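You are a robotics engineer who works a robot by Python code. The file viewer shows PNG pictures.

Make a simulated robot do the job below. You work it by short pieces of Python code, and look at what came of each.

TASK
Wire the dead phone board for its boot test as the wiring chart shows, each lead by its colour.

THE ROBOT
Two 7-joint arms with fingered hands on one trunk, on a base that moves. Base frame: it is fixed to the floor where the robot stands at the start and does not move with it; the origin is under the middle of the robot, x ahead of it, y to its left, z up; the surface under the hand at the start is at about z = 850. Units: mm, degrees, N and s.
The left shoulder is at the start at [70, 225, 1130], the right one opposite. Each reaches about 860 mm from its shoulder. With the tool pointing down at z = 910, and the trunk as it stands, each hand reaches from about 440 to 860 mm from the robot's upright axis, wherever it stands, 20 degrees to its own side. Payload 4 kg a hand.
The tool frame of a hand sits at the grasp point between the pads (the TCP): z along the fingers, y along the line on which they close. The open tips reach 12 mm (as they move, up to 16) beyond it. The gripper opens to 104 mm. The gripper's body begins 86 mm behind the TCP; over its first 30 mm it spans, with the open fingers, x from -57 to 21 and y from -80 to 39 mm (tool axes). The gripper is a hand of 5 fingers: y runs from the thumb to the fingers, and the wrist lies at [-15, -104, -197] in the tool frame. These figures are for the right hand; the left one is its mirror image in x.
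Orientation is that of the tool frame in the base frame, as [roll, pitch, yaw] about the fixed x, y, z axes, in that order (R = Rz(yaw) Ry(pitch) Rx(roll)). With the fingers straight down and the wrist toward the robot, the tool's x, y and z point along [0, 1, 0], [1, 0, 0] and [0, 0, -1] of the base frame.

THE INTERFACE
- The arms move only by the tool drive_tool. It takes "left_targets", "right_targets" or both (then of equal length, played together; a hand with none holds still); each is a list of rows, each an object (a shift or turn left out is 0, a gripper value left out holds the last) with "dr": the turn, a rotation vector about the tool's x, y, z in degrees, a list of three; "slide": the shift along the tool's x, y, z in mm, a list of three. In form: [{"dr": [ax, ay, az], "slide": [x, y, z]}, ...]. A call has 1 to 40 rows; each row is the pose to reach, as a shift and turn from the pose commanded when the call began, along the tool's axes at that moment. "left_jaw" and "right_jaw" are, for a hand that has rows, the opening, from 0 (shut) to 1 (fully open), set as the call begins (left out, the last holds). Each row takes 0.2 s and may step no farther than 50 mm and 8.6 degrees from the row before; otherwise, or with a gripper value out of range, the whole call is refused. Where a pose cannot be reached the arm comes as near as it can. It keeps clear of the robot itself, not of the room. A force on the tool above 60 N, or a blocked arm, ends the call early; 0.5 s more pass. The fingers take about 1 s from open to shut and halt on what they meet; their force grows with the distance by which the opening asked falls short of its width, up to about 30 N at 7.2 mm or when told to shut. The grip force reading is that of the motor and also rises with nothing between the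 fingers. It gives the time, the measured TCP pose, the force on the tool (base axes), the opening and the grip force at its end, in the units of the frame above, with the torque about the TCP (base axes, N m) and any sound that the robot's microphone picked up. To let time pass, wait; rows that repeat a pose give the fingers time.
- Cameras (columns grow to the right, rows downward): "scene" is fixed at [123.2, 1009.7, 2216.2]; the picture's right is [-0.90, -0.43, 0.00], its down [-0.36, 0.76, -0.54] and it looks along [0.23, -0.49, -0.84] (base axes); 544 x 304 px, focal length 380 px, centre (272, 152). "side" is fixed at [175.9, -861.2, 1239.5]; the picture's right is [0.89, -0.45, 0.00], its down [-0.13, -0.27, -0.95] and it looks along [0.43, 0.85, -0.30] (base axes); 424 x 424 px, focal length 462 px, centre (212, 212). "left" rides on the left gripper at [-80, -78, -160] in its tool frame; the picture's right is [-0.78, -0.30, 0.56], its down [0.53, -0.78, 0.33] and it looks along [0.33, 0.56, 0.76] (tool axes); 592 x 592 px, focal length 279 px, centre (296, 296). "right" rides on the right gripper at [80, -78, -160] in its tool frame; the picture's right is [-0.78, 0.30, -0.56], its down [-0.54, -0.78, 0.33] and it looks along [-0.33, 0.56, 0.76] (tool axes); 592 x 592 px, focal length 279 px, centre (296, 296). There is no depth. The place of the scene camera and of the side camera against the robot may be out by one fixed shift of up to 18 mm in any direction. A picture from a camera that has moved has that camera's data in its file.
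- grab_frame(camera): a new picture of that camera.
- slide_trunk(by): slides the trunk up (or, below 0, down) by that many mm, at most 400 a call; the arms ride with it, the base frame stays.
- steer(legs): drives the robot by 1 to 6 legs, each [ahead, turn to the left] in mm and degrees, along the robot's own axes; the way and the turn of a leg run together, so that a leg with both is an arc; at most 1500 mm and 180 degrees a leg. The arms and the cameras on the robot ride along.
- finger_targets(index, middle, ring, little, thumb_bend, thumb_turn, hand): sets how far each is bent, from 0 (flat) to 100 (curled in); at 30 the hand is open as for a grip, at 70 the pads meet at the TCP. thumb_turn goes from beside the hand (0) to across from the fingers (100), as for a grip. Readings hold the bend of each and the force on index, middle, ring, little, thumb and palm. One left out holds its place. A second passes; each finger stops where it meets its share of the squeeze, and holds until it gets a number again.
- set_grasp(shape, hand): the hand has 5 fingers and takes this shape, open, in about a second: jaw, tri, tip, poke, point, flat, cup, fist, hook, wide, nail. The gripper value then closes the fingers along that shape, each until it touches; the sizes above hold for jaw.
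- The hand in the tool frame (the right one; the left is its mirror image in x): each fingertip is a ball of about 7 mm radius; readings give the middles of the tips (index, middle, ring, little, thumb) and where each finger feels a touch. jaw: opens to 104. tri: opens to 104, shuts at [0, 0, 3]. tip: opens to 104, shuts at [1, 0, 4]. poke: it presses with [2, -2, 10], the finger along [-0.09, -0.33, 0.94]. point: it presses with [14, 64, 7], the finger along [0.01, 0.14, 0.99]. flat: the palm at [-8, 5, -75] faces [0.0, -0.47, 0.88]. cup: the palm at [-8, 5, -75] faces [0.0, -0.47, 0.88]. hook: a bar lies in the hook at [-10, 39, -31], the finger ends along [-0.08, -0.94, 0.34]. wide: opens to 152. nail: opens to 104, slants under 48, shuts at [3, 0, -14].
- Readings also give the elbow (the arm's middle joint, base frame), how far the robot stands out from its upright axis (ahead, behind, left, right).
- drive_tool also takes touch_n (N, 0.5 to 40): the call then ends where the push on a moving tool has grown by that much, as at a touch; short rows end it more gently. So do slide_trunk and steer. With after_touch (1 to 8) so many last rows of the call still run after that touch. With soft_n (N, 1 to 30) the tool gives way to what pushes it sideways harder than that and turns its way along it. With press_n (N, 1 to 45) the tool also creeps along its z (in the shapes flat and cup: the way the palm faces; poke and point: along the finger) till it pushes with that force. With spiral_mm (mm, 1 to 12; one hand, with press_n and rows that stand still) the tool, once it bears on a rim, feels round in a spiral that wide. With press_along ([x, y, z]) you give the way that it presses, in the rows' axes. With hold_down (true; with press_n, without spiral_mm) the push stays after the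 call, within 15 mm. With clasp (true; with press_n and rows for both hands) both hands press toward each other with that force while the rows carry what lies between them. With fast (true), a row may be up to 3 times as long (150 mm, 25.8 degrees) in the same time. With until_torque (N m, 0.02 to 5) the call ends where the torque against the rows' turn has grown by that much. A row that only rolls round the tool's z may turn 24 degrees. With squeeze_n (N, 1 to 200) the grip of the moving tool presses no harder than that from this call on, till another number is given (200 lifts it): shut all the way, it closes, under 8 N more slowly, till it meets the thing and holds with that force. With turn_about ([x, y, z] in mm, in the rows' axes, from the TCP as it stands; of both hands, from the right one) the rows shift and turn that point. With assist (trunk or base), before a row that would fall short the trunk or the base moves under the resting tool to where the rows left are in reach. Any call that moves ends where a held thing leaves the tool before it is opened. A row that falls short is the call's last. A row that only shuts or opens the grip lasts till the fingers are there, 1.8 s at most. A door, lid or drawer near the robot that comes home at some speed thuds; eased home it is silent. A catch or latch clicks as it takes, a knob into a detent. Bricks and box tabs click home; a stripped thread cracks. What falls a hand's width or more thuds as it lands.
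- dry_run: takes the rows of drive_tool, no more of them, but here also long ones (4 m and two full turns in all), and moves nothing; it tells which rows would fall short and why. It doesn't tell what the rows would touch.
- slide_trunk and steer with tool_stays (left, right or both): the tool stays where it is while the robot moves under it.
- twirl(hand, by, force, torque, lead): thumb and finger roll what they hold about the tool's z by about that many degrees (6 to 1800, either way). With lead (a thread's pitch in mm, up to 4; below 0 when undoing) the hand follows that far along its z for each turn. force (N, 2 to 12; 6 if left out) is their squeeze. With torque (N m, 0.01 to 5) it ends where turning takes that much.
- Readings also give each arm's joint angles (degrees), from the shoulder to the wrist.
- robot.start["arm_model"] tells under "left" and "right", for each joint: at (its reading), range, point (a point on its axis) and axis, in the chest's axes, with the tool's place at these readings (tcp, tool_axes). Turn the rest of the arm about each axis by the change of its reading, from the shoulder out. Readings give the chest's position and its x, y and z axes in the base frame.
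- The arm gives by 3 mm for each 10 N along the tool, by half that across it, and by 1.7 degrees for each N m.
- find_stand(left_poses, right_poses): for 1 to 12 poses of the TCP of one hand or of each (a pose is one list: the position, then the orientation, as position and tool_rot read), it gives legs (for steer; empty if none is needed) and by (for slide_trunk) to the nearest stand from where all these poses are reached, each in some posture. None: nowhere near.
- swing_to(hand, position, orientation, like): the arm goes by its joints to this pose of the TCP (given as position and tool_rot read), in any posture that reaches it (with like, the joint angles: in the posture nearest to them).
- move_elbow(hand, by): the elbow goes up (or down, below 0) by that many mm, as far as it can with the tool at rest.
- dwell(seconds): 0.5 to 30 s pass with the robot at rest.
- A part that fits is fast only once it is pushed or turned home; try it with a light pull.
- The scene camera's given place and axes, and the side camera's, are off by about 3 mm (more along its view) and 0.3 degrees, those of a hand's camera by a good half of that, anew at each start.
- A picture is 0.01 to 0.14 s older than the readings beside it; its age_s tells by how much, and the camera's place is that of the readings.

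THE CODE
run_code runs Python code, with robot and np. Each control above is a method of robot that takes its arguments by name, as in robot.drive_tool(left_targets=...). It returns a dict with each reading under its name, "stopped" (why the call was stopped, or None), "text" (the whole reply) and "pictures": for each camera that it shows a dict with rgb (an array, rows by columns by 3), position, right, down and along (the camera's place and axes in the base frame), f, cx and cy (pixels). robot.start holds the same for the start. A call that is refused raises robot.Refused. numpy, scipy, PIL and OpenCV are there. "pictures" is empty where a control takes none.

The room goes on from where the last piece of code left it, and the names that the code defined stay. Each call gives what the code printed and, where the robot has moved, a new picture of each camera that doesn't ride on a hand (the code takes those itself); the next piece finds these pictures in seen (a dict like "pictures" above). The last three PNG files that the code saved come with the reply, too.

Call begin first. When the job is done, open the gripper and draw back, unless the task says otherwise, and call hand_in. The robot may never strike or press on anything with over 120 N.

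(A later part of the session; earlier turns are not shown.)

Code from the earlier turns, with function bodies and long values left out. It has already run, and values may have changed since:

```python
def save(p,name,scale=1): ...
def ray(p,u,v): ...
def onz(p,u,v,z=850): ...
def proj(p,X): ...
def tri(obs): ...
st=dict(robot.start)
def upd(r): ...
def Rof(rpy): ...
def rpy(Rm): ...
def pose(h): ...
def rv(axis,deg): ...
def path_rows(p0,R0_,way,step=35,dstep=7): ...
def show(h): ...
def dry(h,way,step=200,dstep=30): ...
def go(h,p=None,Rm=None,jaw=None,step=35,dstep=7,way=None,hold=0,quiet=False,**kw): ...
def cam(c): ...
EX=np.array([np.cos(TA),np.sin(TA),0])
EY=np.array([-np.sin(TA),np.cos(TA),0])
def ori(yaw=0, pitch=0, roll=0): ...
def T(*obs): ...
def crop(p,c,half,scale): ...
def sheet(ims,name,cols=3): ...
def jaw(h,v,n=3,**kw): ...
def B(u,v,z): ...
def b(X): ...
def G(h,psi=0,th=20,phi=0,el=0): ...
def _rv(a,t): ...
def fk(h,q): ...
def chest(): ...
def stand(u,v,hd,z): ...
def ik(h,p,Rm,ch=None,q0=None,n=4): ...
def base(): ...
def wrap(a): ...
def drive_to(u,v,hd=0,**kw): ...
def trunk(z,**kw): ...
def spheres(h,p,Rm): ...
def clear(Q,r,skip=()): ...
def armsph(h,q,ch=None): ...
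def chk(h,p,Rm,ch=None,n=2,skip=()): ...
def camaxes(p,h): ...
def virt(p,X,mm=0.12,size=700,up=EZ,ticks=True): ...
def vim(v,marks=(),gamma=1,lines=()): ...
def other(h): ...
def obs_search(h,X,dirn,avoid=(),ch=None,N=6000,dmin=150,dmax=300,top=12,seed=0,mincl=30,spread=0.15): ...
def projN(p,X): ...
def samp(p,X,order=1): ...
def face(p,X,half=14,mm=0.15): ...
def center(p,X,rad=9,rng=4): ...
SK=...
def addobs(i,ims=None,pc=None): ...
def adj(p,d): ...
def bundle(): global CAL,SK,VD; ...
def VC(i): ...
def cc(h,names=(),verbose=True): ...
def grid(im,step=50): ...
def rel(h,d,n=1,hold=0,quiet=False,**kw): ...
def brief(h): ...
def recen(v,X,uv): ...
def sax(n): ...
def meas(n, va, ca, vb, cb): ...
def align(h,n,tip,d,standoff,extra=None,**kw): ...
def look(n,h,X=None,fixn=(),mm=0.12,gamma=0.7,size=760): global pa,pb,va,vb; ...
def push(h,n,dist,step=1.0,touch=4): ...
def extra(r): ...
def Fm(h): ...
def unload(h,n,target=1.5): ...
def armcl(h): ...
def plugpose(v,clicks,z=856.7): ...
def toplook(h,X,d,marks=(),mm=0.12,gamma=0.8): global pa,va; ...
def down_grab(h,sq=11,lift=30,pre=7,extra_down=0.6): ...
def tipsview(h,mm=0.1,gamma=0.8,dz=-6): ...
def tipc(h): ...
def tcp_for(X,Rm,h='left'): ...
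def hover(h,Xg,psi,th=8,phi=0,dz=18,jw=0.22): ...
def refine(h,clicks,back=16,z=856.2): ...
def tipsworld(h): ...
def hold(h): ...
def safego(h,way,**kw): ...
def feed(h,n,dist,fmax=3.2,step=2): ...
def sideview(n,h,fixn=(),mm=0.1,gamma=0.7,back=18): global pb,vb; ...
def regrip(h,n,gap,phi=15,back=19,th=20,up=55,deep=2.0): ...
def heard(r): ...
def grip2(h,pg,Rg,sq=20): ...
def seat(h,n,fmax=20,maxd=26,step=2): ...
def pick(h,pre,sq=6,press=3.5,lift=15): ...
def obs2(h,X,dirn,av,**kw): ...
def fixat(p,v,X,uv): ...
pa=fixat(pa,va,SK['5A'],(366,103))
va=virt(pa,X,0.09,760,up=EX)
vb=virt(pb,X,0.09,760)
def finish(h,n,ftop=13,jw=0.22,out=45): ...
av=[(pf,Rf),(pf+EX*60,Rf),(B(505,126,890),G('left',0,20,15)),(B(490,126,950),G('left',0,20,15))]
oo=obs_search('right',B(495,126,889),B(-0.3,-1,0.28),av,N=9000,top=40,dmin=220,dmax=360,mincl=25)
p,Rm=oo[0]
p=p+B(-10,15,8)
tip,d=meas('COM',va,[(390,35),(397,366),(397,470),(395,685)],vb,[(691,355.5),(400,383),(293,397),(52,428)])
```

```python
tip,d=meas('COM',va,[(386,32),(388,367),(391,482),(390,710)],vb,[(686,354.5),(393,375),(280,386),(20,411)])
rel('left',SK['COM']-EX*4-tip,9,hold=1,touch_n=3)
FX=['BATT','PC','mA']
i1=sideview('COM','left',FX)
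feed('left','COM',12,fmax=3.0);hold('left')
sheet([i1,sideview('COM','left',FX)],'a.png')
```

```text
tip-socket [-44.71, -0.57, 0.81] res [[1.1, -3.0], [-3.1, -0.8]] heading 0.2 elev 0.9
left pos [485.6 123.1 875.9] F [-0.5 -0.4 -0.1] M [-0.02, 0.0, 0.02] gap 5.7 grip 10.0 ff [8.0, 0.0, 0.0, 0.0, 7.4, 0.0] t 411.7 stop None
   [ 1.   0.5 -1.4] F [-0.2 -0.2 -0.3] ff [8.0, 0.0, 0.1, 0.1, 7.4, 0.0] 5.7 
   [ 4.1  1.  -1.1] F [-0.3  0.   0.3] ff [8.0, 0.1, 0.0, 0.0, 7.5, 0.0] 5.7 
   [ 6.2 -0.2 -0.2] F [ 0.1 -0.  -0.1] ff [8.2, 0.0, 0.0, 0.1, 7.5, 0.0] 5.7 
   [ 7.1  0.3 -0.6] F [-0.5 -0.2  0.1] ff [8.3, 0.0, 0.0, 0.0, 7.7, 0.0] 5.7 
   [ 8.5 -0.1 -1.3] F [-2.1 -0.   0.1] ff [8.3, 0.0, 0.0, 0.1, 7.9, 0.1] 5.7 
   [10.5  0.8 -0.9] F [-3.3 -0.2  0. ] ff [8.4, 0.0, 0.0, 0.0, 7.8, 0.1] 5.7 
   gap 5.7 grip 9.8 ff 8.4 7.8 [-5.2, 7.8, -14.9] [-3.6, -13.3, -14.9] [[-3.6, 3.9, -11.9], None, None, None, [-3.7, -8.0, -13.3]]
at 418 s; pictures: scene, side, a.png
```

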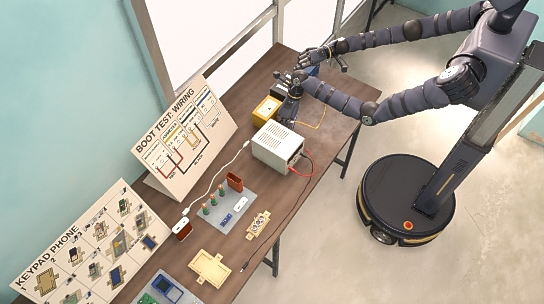

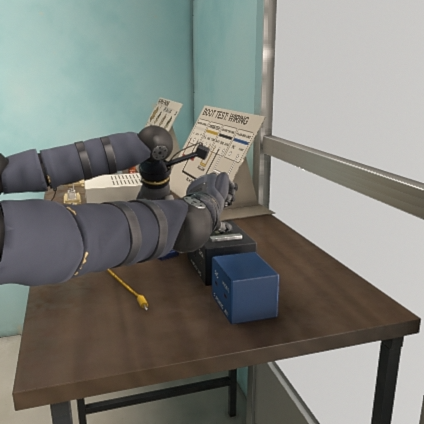

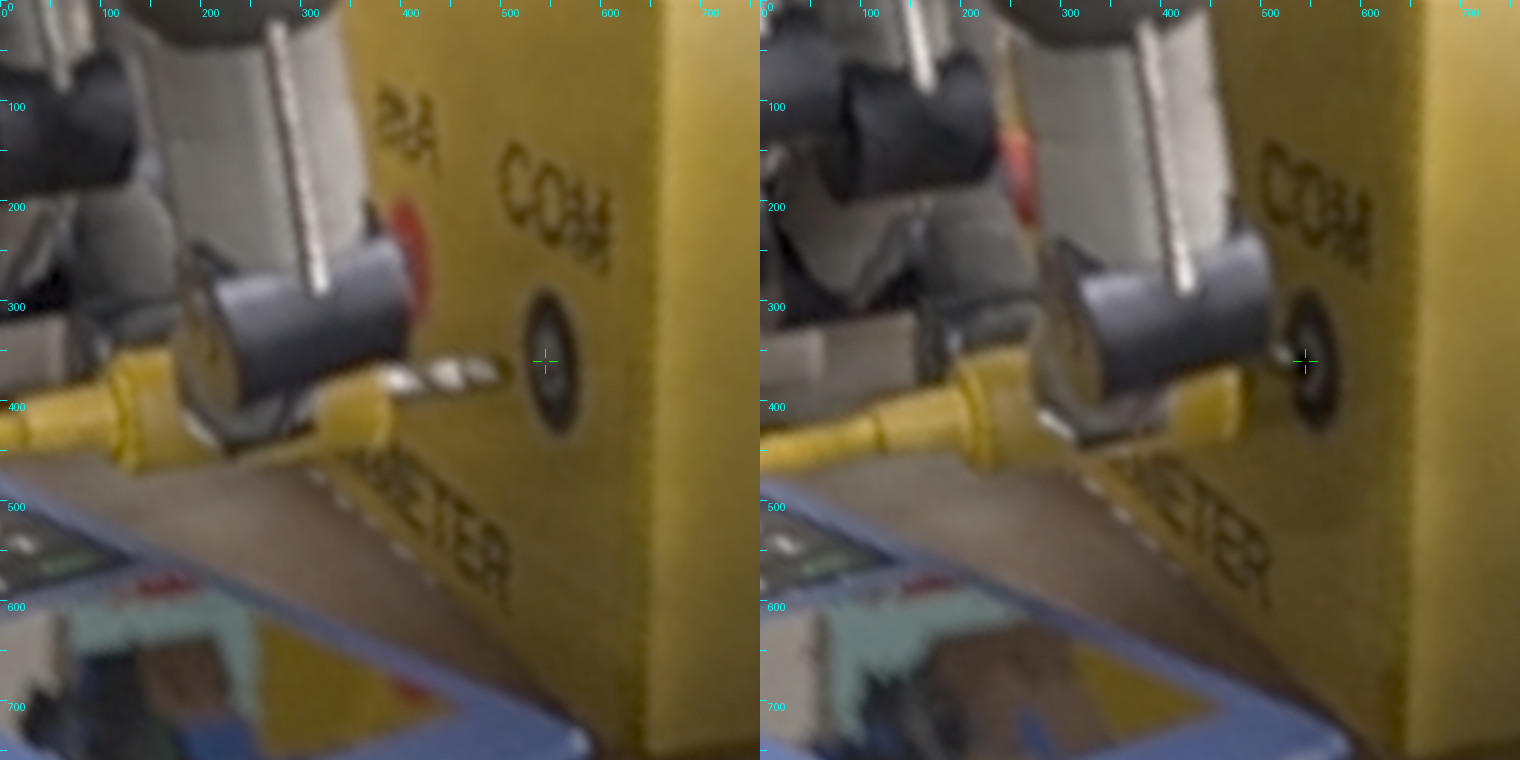

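```python
feed('left','COM',7.5,fmax=4.8,step=1.5);hold('left')
rel('left',-EX*2.5,1,hold=2,quiet=True)
jaw('left',0.22,3);brief('left')
pg,Rg=regrip('left','COM',5,phi=12)
look('COM','left',fixn=['BATT','PC'],mm=0.12)
```

```text
[ 2.3 -0.9  0.9] F [-2.9  0.1  0.2] ff [8.4, 0.0, 0.0, 0.0, 7.8, 0.0] 5.8 
   [2.5 0.6 0.2] F [-2.2  0.3  0.2] ff [8.4, 0.0, 0.1, 0.0, 7.7, 0.0] 5.8 
   [4.1 0.4 1.2] F [-4.8  0.5  0.5] ff [8.7, 0.0, 0.0, 0.0, 7.9, 0.0] 5.8 
   gap 5.8 grip 10.3 ff 8.7 7.9 [-5.2, 7.8, -14.9] [-3.6, -13.5, -16.2] [[-3.5, 4.3, -12.8], None, None, None, [-2.9, -7.7, -13.2]]
left pos [500.8 123.6 876.2] F [-1.4 -0.3  0.5] M [0.02, 0.01, 0.04] gap 22.3 grip 0.0 ff [0.0, 0.0, 0.0, 0.0, 0.0, 0.0] t 423.1 stop None
left pos [498.5 132.2 920.4] F [0.9 0.1 0.4] M [-0.04, -0.01, 0.01] gap 21.2 grip 0.1 ff [0.0, 0.0, 0.0, 0.0, 0.1, 0.1] t 429.1 stop None
socket px [379.5 229. ] [517.3 364. ]
at 429 s; pictures: scene, side, a.png
```

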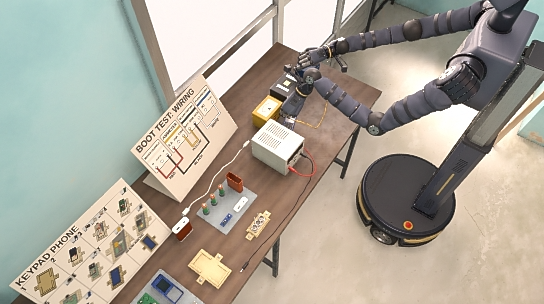

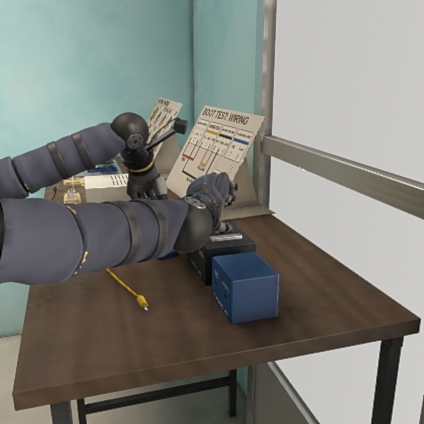

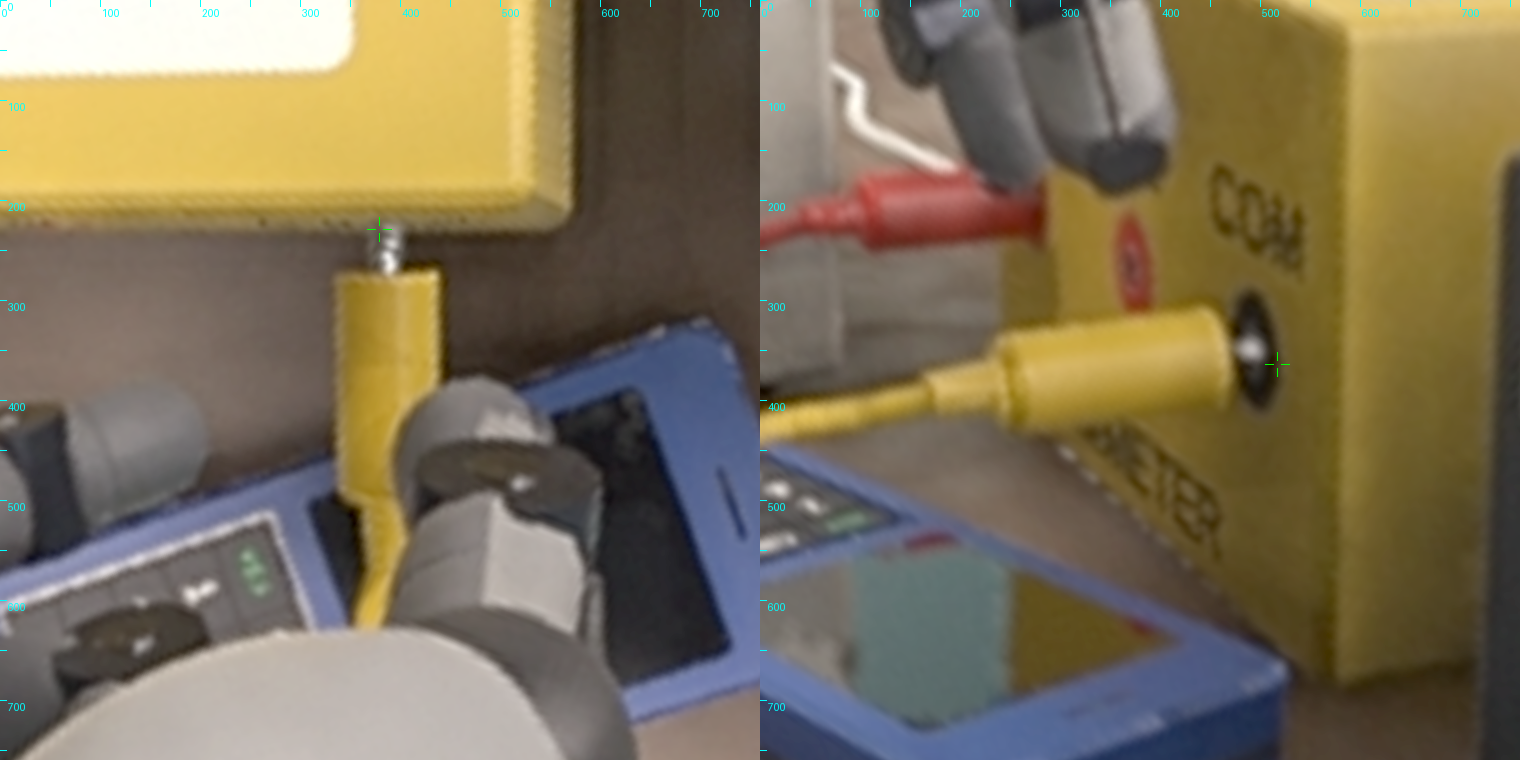

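```python
grip2('left',pg+B(0,-0.7,0),Rg)
ok=seat('left','COM')
if ok: finish('left','COM')
look('COM','left',fixn=[],mm=0.12)
```

```text
left pos [499.6 125.8 889.2] F [0.3 0.1 0.2] M [0.02, 0.03, -0.01] gap 21.2 grip 0.1 ff [0.0, 0.1, 0.0, 0.0, 0.0, 0.1] t 430.9 stop None
left pos [499.6 125.8 891.2] F [-1.2  1.3  0.4] M [0.01, 0.01, 0.04] gap 8.8 grip 20.3 ff [18.2, 0.1, 0.0, 0.1, 16.7, 0.0] t 434.0 stop None
   gap 8.8 grip 20.3 ff 18.2 16.7 [-1.7, 9.4, 4.2] [-0.6, -11.2, 2.2] [[-2.2, 5.7, 3.9], None, None, None, [-0.6, -6.4, 3.5]]
   [ 0.6  0.6 -0.8] F [-3.5  0.9 -0.1] ff [18.1, 0.0, 0.1, 0.0, 17.2, 0.1] 8.8 [] 
   [1.6 1.3 0.6] F [-7.7  1.   0.8] ff [18.1, 0.0, 0.0, 0.0, 17.8, 0.0] 8.7 [] 
   [2.  1.3 0.6] F [-9.   0.5  0.6] ff [18.1, 0.0, 0.0, 0.0, 17.9, 0.1] 8.8 [] 
   [ 2.5  1.6 -1.2] F [-12.   -0.4   0.7] ff [16.8, 0.0, 0.0, 0.1, 17.6, 0.0] 8.7 [] 
   [ 3.2  1.9 -0.7] F [-13.8  -0.3   1.4] ff [16.7, 0.1, 0.0, 0.1, 18.2, 0.1] 8.7 [] 
   [ 6.8  0.7 -0.6] F [-11.9  -0.3   1.1] ff [16.9, 0.0, 0.0, 0.1, 17.9, 0.0] 7.8 ['heard: snap'] 
   after [ 7.1  0.8 -0.5] [-14.8  -0.6   1.1] []
   pull [-6.3  0.1  0.7] []
   pull [-1.2 -0.1  0.5] []
   pull [ 2.  -0.6  0.3] []
left pos [503.6 126.  891.3] F [ 0.1 -0.4  0. ] M [0.01, -0.02, 0.0] gap 23.9 grip 0.1 ff [0.0, 0.0, 0.0, 0.1, 0.0, 0.0] t 446.7 stop None
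left pos [496.6 134.3 936.9] F [-0.   0.6  0. ] M [0.03, 0.0, -0.02] gap 23.5 grip 0.1 ff [0.0, 0.0, 0.0, 0.0, 0.1, 0.0] t 448.9 stop None
socket px [379.5 229.2] [517.6 364.4]
at 449 s; pictures: scene, side, a.png
```

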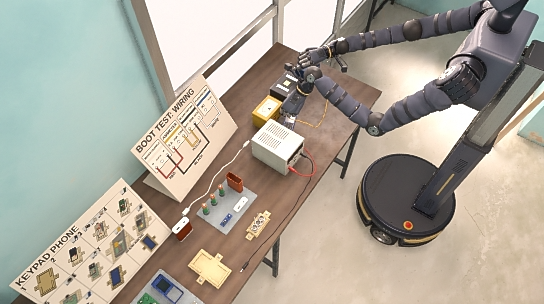

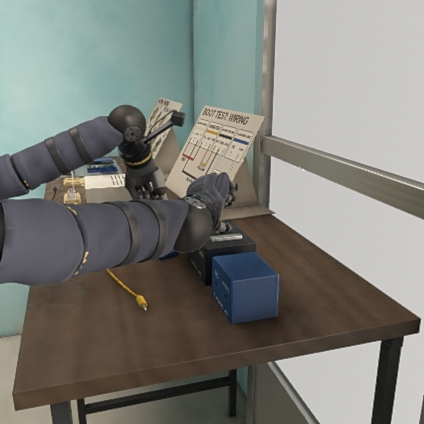

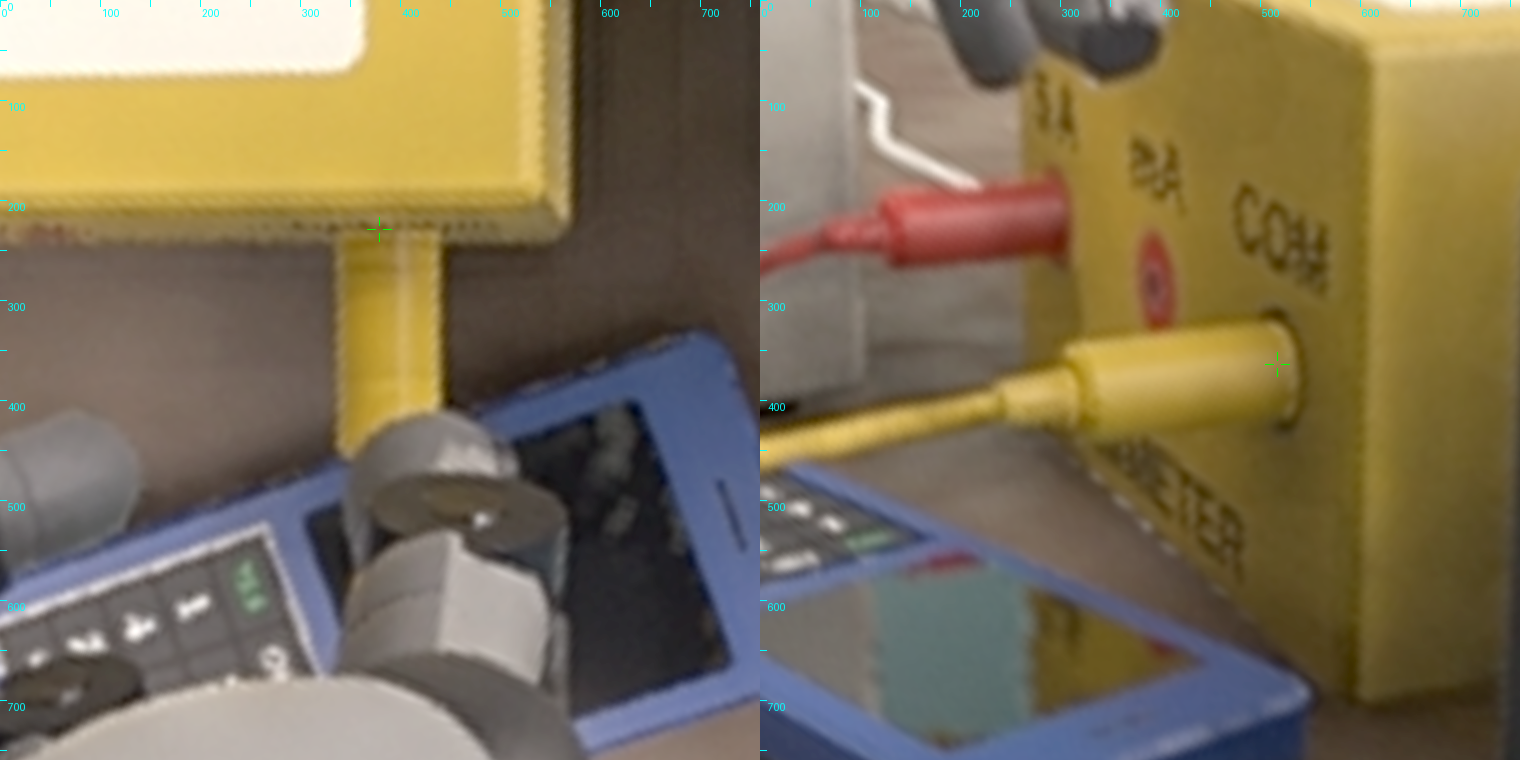

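```python
p,Rm=pose('right')
safego('right',[(p+B(-20,-80,60),Rm),(B(330,-520,1000),ori(10,30)),(B(230,-580,850),ori(0,20))])
safego('left',[(B(460,100,1000),G('left',-10,15,5)),(B(380,-60,1000),G('left',-80,8,0))])
upd(robot.set_grasp(shape='nail',hand='left'));jaw('left',0.24,3)
safego('left',[(B(375,-130,930),G('left',-85,8,0))])
sheet([toplook('left',B(385,-150,856),-EY,mm=0.25)],'a.png');save(pa,'l.png',1.5)
```

```text
right pos [129.9, -612.6, 854.0] rot [159.9, 0.0, 80.5] F [-0.1, 0.1, 0.4] gap 29.0 grip 0.0 ff [0.1, 0.0, 0.0, 0.0, 0.0, 0.0] q [-3.6, 79.1, -61.0, 121.6, -45.5, -47.9, 117.9] elb [-183.9, -763.9, 1216.2] t 453.8 stop None
   err [-0.2 -2.4  4. ] 0.1
   armcl (325.2, 'table', 4)
left pos [363.4, -119.5, 998.0] rot [-180.0, 8.0, 90.0] F [0.0, 0.0, -0.7] gap 23.5 grip 0.0 ff [0.0, 0.1, 0.1, 0.1, 0.1, 0.1] q [19.2, 23.9, -20.7, 121.5, 14.9, -94.6, 41.8] elb [74.6, 101.2, 1018.0] t 457.1 stop None
   err [-1.3  3.  -2. ] 0.4
   armcl (160.7, 'table', 0)
left pos [348.6, -191.4, 930.0] rot [179.8, 7.8, 85.7] F [0.5, 0.4, 0.0] gap 25.3 grip 0.0 ff [0.0, 0.1, 0.1, 0.0, 0.1, 0.0] q [16.3, 18.2, -31.5, 114.1, 5.7, -84.8, 44.2] elb [58.5, 72.7, 1001.5] t 461.5 stop None
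   err [ 0.5 -0.7  0. ] 0.4
   armcl (157.4, 'table', 0)
at 461 s; pictures: scene, side, a.png, l.png
```

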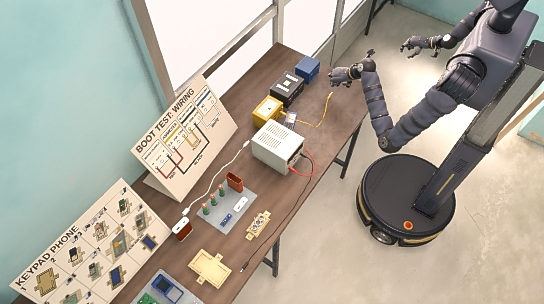

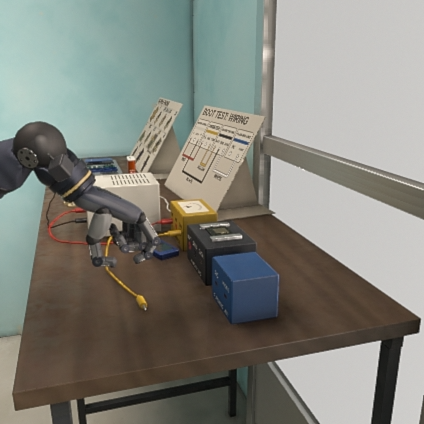

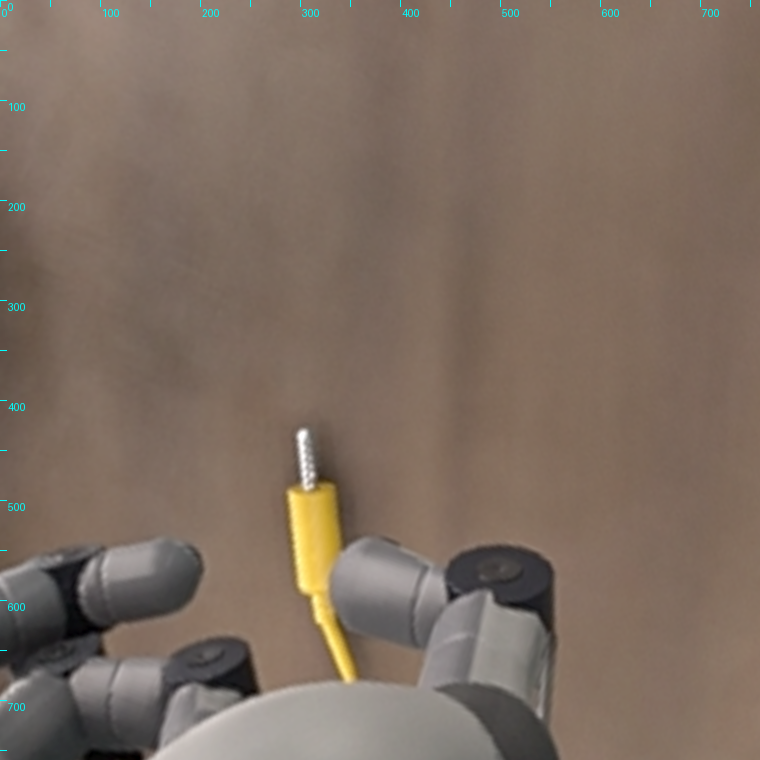

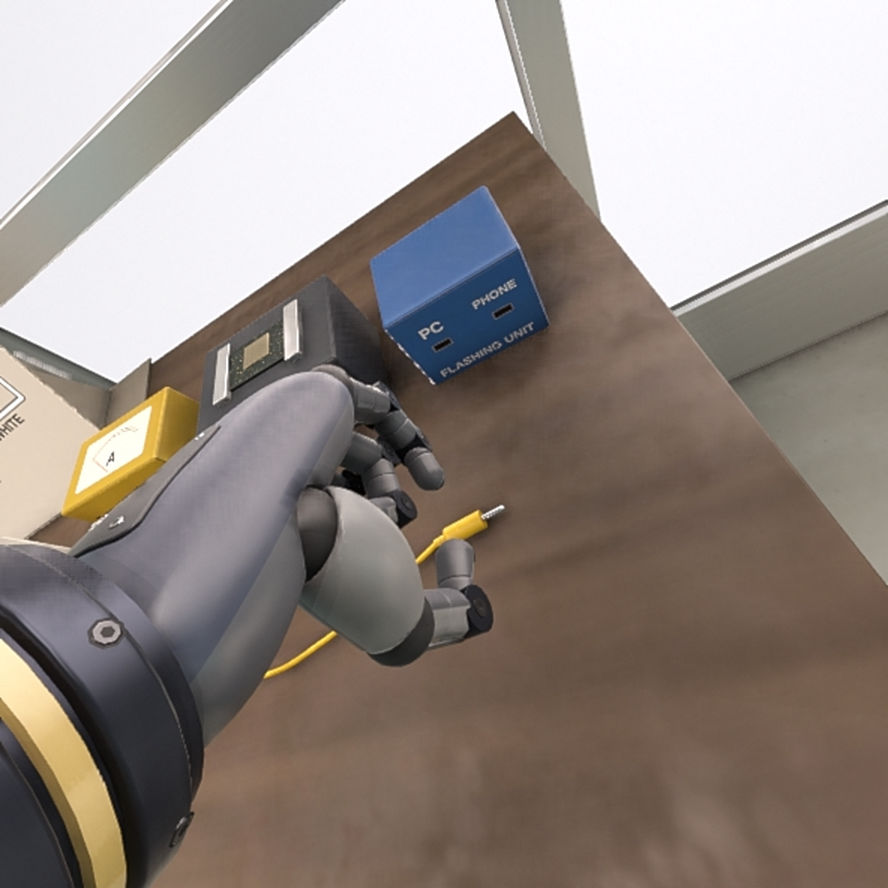

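```python
Pn,d,psi=plugpose(va,[(302,429),(310,490),(320,588)],856.2)
Xg=Pn[1]-d*16
hover('left',Xg,psi,th=8,phi=0,dz=22,jw=0.24)
sheet([toplook('left',Xg,d)],'a.png')
```

```text
pts [[406.0, -135.9, 856.2], [404.0, -119.8, 856.2], [401.5, -93.3, 856.2]] psi -84.0
left pos [ 403.1 -102.1  862.8] F [-0.6 -0.2 -0.8] M [0.01, 0.0, 0.01] gap 25.3 grip 0.0 ff [0.1, 0.0, 0.0, 0.1, 0.0, 0.0] t 463.4 stop None
at 463 s; pictures: scene, side, a.png
```

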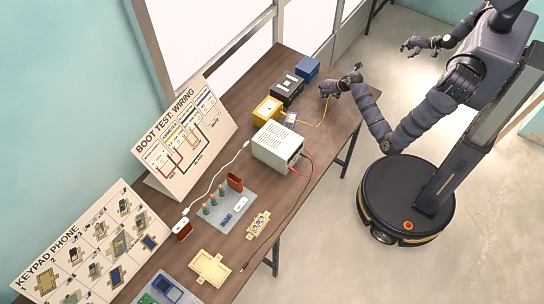

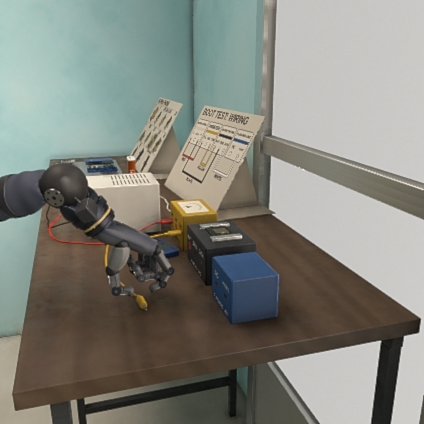

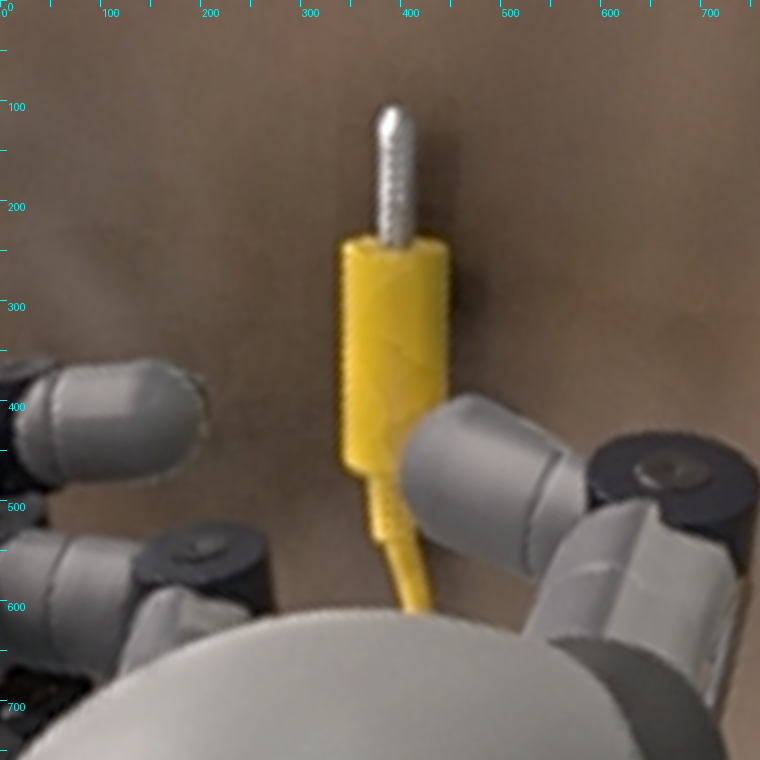

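```python
Xg,d=refine('left',[(395,103),(396,244),(394,465)],back=16)
pick('left',10)
jaw('left',0.0,4,squeeze_n=9);upd(robot.dwell(seconds=1.5));hold('left')
assert st['left_finger_gap']>4
i1=toplook('left',Xg+[0,0,15],d)
Rf=G('left',0,8,17)
pf=tcp_for(SK['BATT']-EX*(31+52),Rf,'left')
safego('left',[(B(415,-70,885),G('left',-60,8,5)),(B(432,0,890),G('left',-25,8,12))],step=6,dstep=3);hold('left')
safego('left',[(pf,Rf)],step=6,dstep=3,hold=1);hold('left')
av=[(pf,Rf),(pf+EX*60,Rf),(B(505,44,890),G('left',0,20,15)),(B(490,44,950),G('left',0,20,15))]
oo=obs_search('right',B(495,44,889),B(-0.3,-1,0.28),av,N=9000,top=30,dmin=190,dmax=330,mincl=28)
sheet([i1],'a.png');save(cam('side'),'d.png',1.5)
```

```text
pts [[403.8, -137.0, 856.2], [402.0, -120.7, 856.2], [399.3, -93.6, 856.2]] psi -84.0
corr [-2.9 -1.9  0. ]
left pos [ 399.  -105.2  843.4] F [0.6 0.8 0. ] M [0.03, 0.02, 0.02] gap 25.5 grip 0.0 ff [0.2, 0.1, 0.0, 0.0, 0.6, 0.0] t 467.9 stop stopped in row 14 (left hand): the force on the tool changed by as much as was asked; the commanded pose now lies on the row's line, as far along as the tool got
   touch [None, None, None, None, [2.8, -22.9, -6.6]]
left pos [ 399.3 -105.3  843. ] F [-0.7  1.   4.8] M [-0.03, 0.05, 0.02] gap 26.0 grip 0.0 ff [0.9, 0.1, 0.1, 0.1, 3.7, 0.1] t 468.8 stop None
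   touch [[-1.0, 20.7, -7.1], None, None, None, [2.2, -22.5, -7.4]]
left pos [ 401.1 -103.7  841.6] F [0.1 1.9 2.2] M [0.0, 0.02, 0.01] gap 8.7 grip 5.6 ff [6.1, 0.0, 0.0, 0.1, 4.7, 0.0] t 470.3 stop None
   gap 8.7 grip 5.6 ff 6.1 4.7 [-4.1, 10.0, -14.3] [-3.1, -13.0, -15.9] [[-3.4, 5.2, -13.1], None, None, None, [-3.1, -7.0, -14.7]]
left pos [ 400.6 -104.5  856.4] F [-0.4  0.4 -0.5] M [0.01, 0.0, 0.0] gap 7.2 grip 5.4 ff [4.4, 0.0, 0.1, 0.0, 4.4, 0.0] t 471.4 stop None
   gap 7.2 grip 5.4 ff 4.4 4.4 [-4.1, 10.0, -14.3] [-3.1, -13.0, -15.9] [[-4.7, 4.4, -12.6], None, None, None, [-3.7, -6.9, -15.6]]
   gap 5.2 grip 9.7 ff 7.3 7.6 [-4.1, 8.1, -13.7] [-3.1, -13.4, -15.3] [[-3.1, 3.5, -12.9], None, None, None, [-2.8, -7.8, -14.6]]
left pos [425.5, -72.4, 890.5] rot [-167.9, 8.0, 147.0] F [0.1, 0.0, 1.2] gap 5.4 grip 8.6 ff [7.1, 0.1, 0.0, 0.0, 7.4, 0.0] q [23.3, 13.4, -18.8, 92.5, -4.5, -99.7, 81.8] elb [92.0, 40.2, 1009.5] t 478.6 stop None
   err [-0.5 -0.4  0.5] 0.2
   armcl (137.2, 'table', 1)
   gap 5.4 grip 8.6 ff 7.1 7.4 [-5.4, 7.8, -13.1] [-2.1, -13.1, -15.2] [[-4.8, 4.2, -13.0], None, None, None, [-2.8, -8.0, -13.7]]
left pos [439.6, -35.1, 874.5] rot [-162.7, 7.5, 172.9] F [-0.1, -0.3, -0.1] gap 5.4 grip 9.7 ff [7.3, 0.0, 0.1, 0.1, 7.4, 0.1] q [26.4, 12.0, -12.8, 83.5, -4.5, -103.6, 99.5] elb [109.6, 34.4, 1019.5] t 480.9 stop None
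   err [-1.5 -0.3  0. ] 0.2
   armcl (133.8, 'table', 0)
   gap 5.4 grip 9.7 ff 7.3 7.4 [-5.4, 7.8, -13.1] [-2.5, -13.7, -15.0] [[-5.2, 4.2, -12.4], None, None, None, [-3.4, -7.9, -14.2]]
302 tcp [532.9 -67.9 991.9] rpy [119.4  16.6 140.4] {'q': array([ 53.,   2., -74.,  44.,  14.,  31.,  21.]), 'err': 0.0, 'margin': 25, 'elb': array([ 206., -454., 1104.]), 'wr': array([ 432., -267., 1002.])} cl 31 78.4 cam [ 375.1 -182.1  979. ] [-202.    36.1]
306 tcp [552.7 -81.5 984.2] rpy [134.2  25.  145. ] {'q': array([ 57.,   3., -74.,  48., -17.,  19.,  45.]), 'err': 0.0, 'margin': 26, 'elb': array([ 220., -464., 1124.]), 'wr': array([ 449., -269., 1047.])} cl 36 99.5 cam [ 393.5 -193.1 1000.7] [-180.4  -38. ]
307 tcp [575.2 -77.7 998.8] rpy [138.   33.9 147.3] {'q': array([ 61.,   1., -75.,  44., -24.,  18.,  46.]), 'err': 0.0, 'margin': 24, 'elb': array([ 230., -449., 1143.]), 'wr': array([ 465., -258., 1071.])} cl 32 111.7 cam [ 415.1 -188.8 1009.7] [-201.5  -80.2]
at 481 s; pictures: scene, side, a.png, d.png
```

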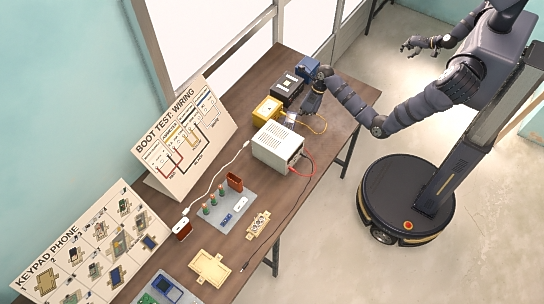

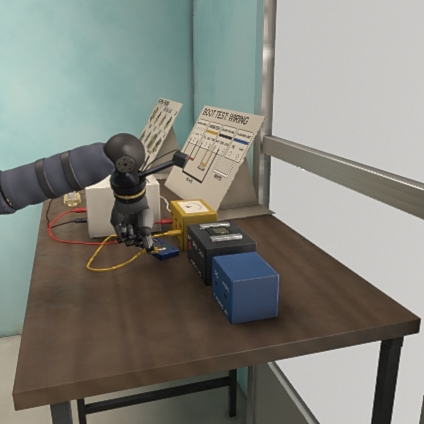

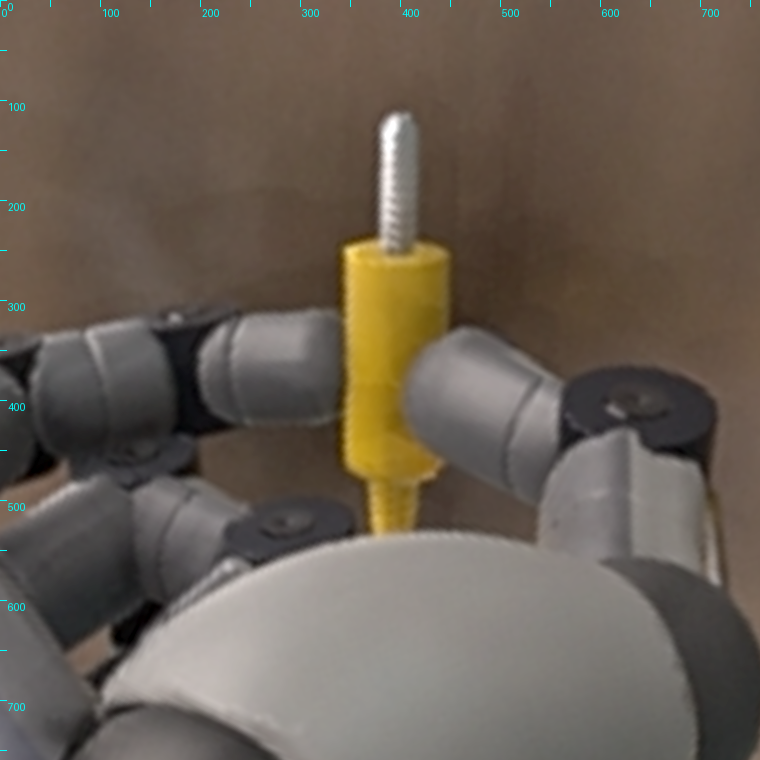

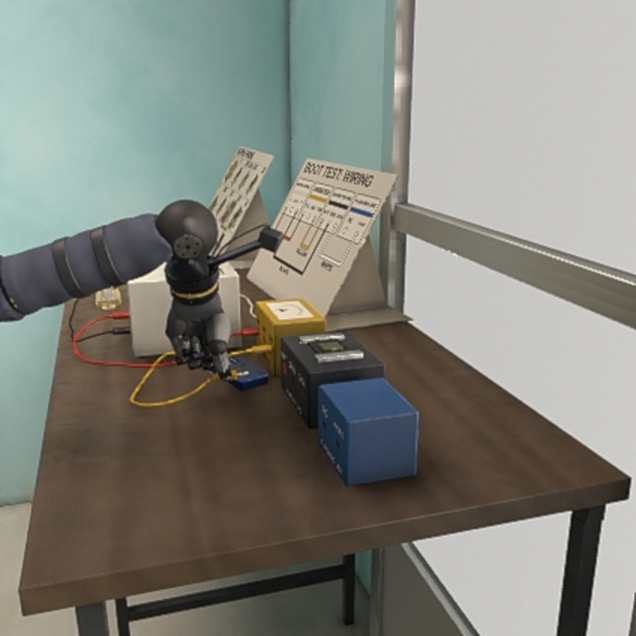

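```python
p,Rm=oo[1];p=p+B(0,-25,-3);OBS_BATT=(p,Rm)
safego('right',[(B(320,-520,1000),ori(10,30)),(p+B(-30,-90,50),Rm),(p,Rm)])
look('BATT','left',X=SK['BATT']-EX*50,fixn=['GND','DATA'],mm=0.15)
```

```text
right pos [527.3, -196.0, 976.5] rot [134.6, 25.0, 144.9] F [-0.9, 0.2, 0.0] gap 29.0 grip 0.1 ff [0.1, 0.0, 0.0, 0.1, 0.1, 0.1] q [55.3, 6.5, -71.8, 50.5, -21.1, 19.7, 47.8] elb [130.7, -511.1, 1118.8] t 485.7 stop None
   err [ 0.1  1.1 -4.7] 0.5
   armcl (108.2, 'flash', 4)
socket px [379.5  36.3] [682.9 343.9]
at 486 s; pictures: scene, side, a.png
```

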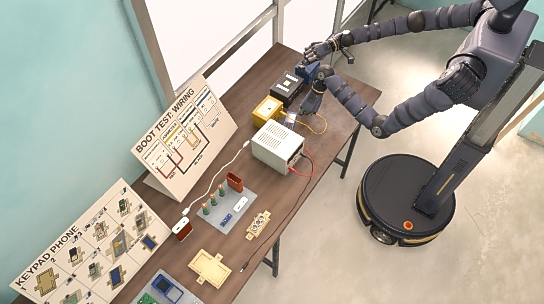

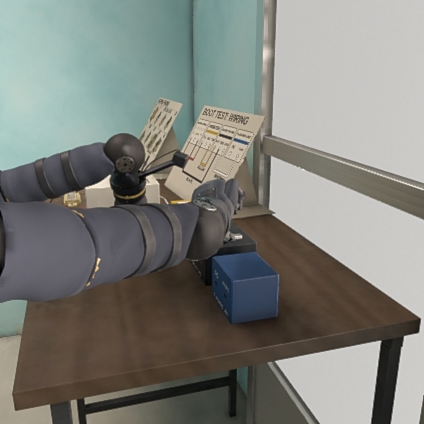

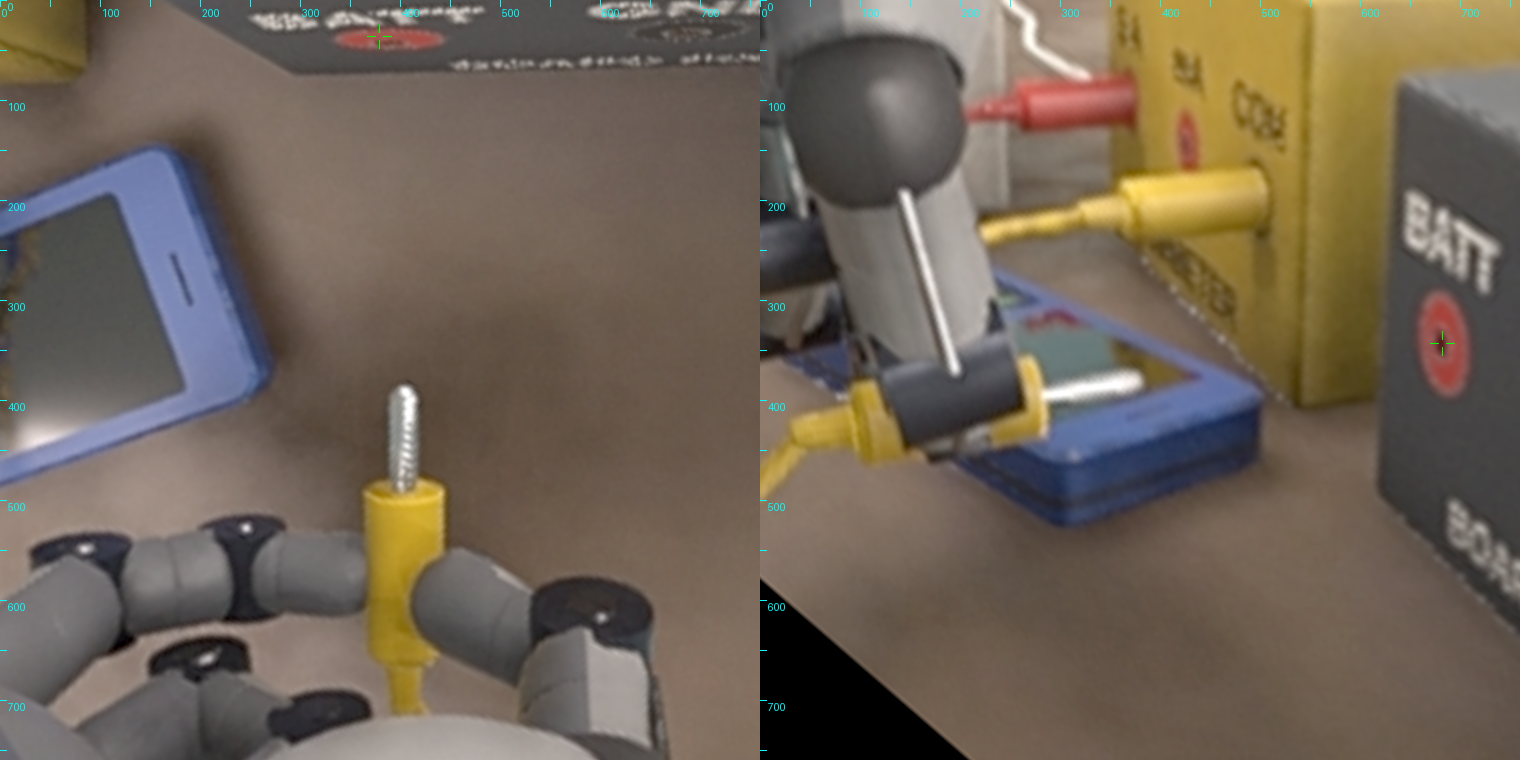

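```python
tip,d=meas('BATT',va,[(390,39),(404,385),(404,491),(404,705)],vb,[(683.5,343.5),(385,378),(277,395),(35,433)])
align('left','BATT',tip,d,47)
look('BATT','left',X=SK['BATT']-EX*48,fixn=['GND','DATA'],mm=0.145)
```

```text
tip-socket [-50.11, -2.35, 1.11] res [[0.3, -0.8], [-0.9, -0.2]] heading -0.3 elev 2.5
left pos [442.   40.2 875.7] F [0.3 0.6 0.2] M [-0.03, 0.02, 0.0] gap 5.3 grip 8.3 ff [7.4, 0.1, 0.0, 0.0, 7.5, 0.0] t 486.4 stop None
socket px [379.5  36.5] [680.5 343.4]
at 486 s; pictures: scene, side, a.png
```

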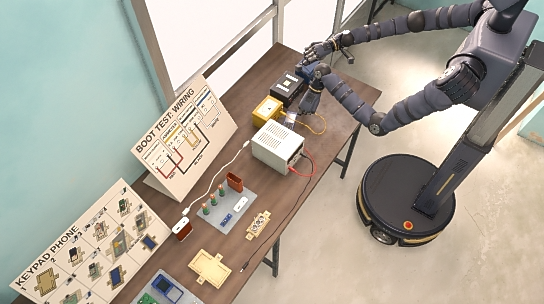

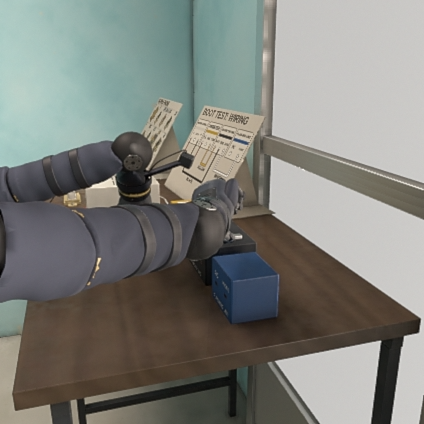

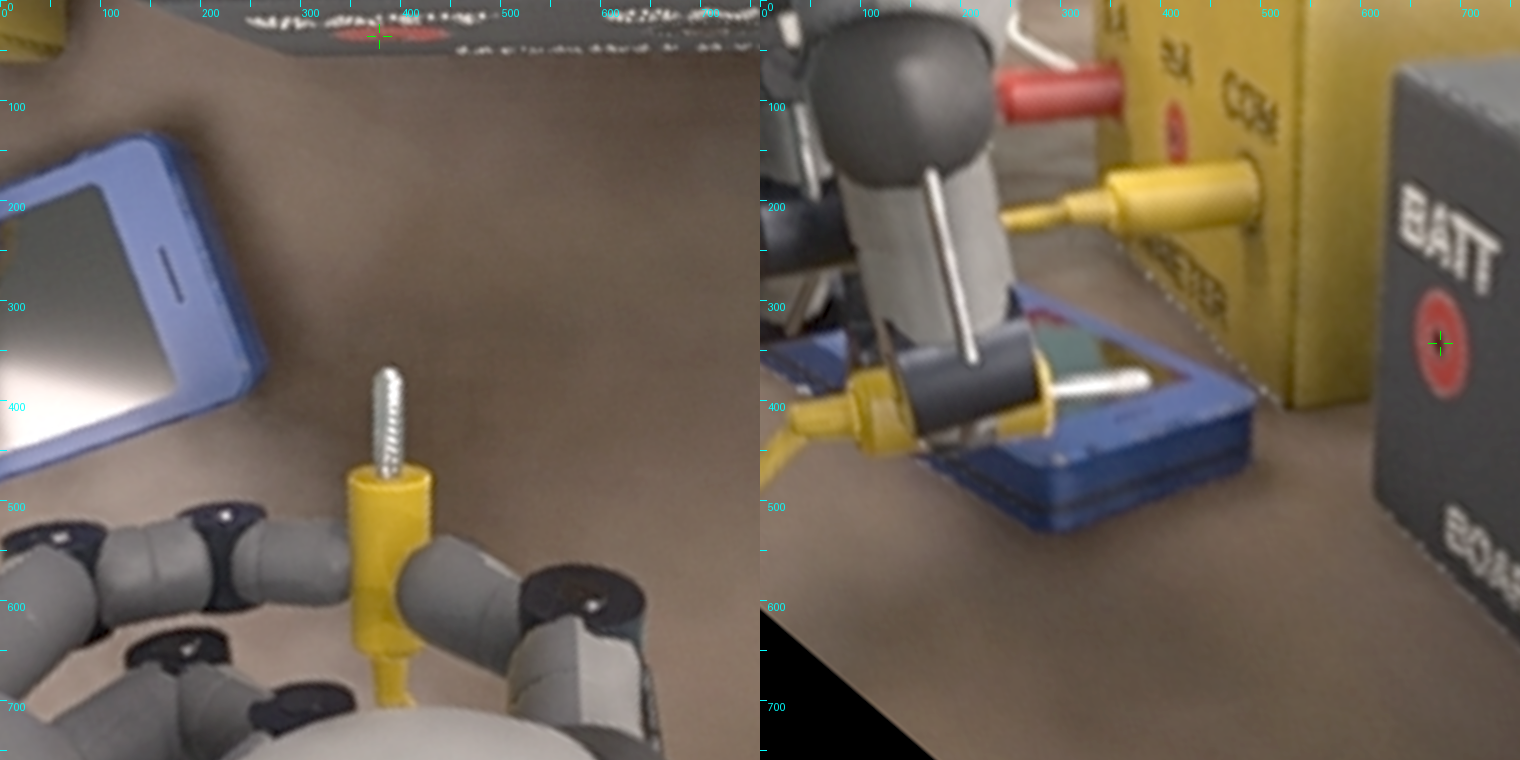

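```python
tip,d=meas('BATT',va,[(391,34),(388,366),(390,478),(391,700)],vb,[(681.5,343),(393,378),(285,392),(35,421)])
rel('left',SK['BATT']-EX*4-tip,9,hold=1,touch_n=3)
FX=['GND','DATA']
i1=sideview('BATT','left',FX)
feed('left','BATT',12,fmax=3.0);hold('left')
sheet([i1,sideview('BATT','left',FX)],'a.png')
```

```text
tip-socket [-46.21, 0.36, -0.13] res [[0.7, -1.4], [-1.5, -0.4]] heading 0.5 elev -0.2
left pos [484.3  41.  875.4] F [-1.1 -0.1  0.1] M [-0.01, -0.01, 0.03] gap 5.3 grip 9.2 ff [7.4, 0.1, 0.0, 0.0, 7.5, 0.0] t 488.6 stop None
   [3.1 0.5 1. ] F [-0.2 -0.4 -0.1] ff [7.5, 0.1, 0.0, 0.0, 7.4, 0.0] 5.4 
   [4.7 0.4 0.8] F [ 0.3 -0.3 -0.5] ff [7.4, 0.0, 0.0, 0.0, 7.5, 0.0] 5.4 
   [ 6.5  0.3 -0.5] F [-0.2  0.   0.1] ff [7.3, 0.0, 0.0, 0.0, 7.4, 0.0] 5.4 
   [ 7.7  0.8 -1.3] F [ 0.3 -0.2 -0.1] ff [7.3, 0.0, 0.0, 0.0, 7.6, 0.0] 5.4 
   [ 9.   1.1 -0.1] F [-1.5  0.   0.1] ff [7.3, 0.0, 0.0, 0.0, 7.7, 0.0] 5.4 
   [12.1  1.3 -0.4] F [-2.5  0.1  0.4] ff [7.5, 0.1, 0.1, 0.0, 7.7, 0.0] 5.4 
   gap 5.4 grip 9.0 ff 7.5 7.7 [-5.4, 7.8, -13.1] [-2.9, -12.8, -14.9] [[-5.6, 4.2, -12.7], None, None, None, [-4.4, -7.9, -14.5]]
at 495 s; pictures: scene, side, a.png
```

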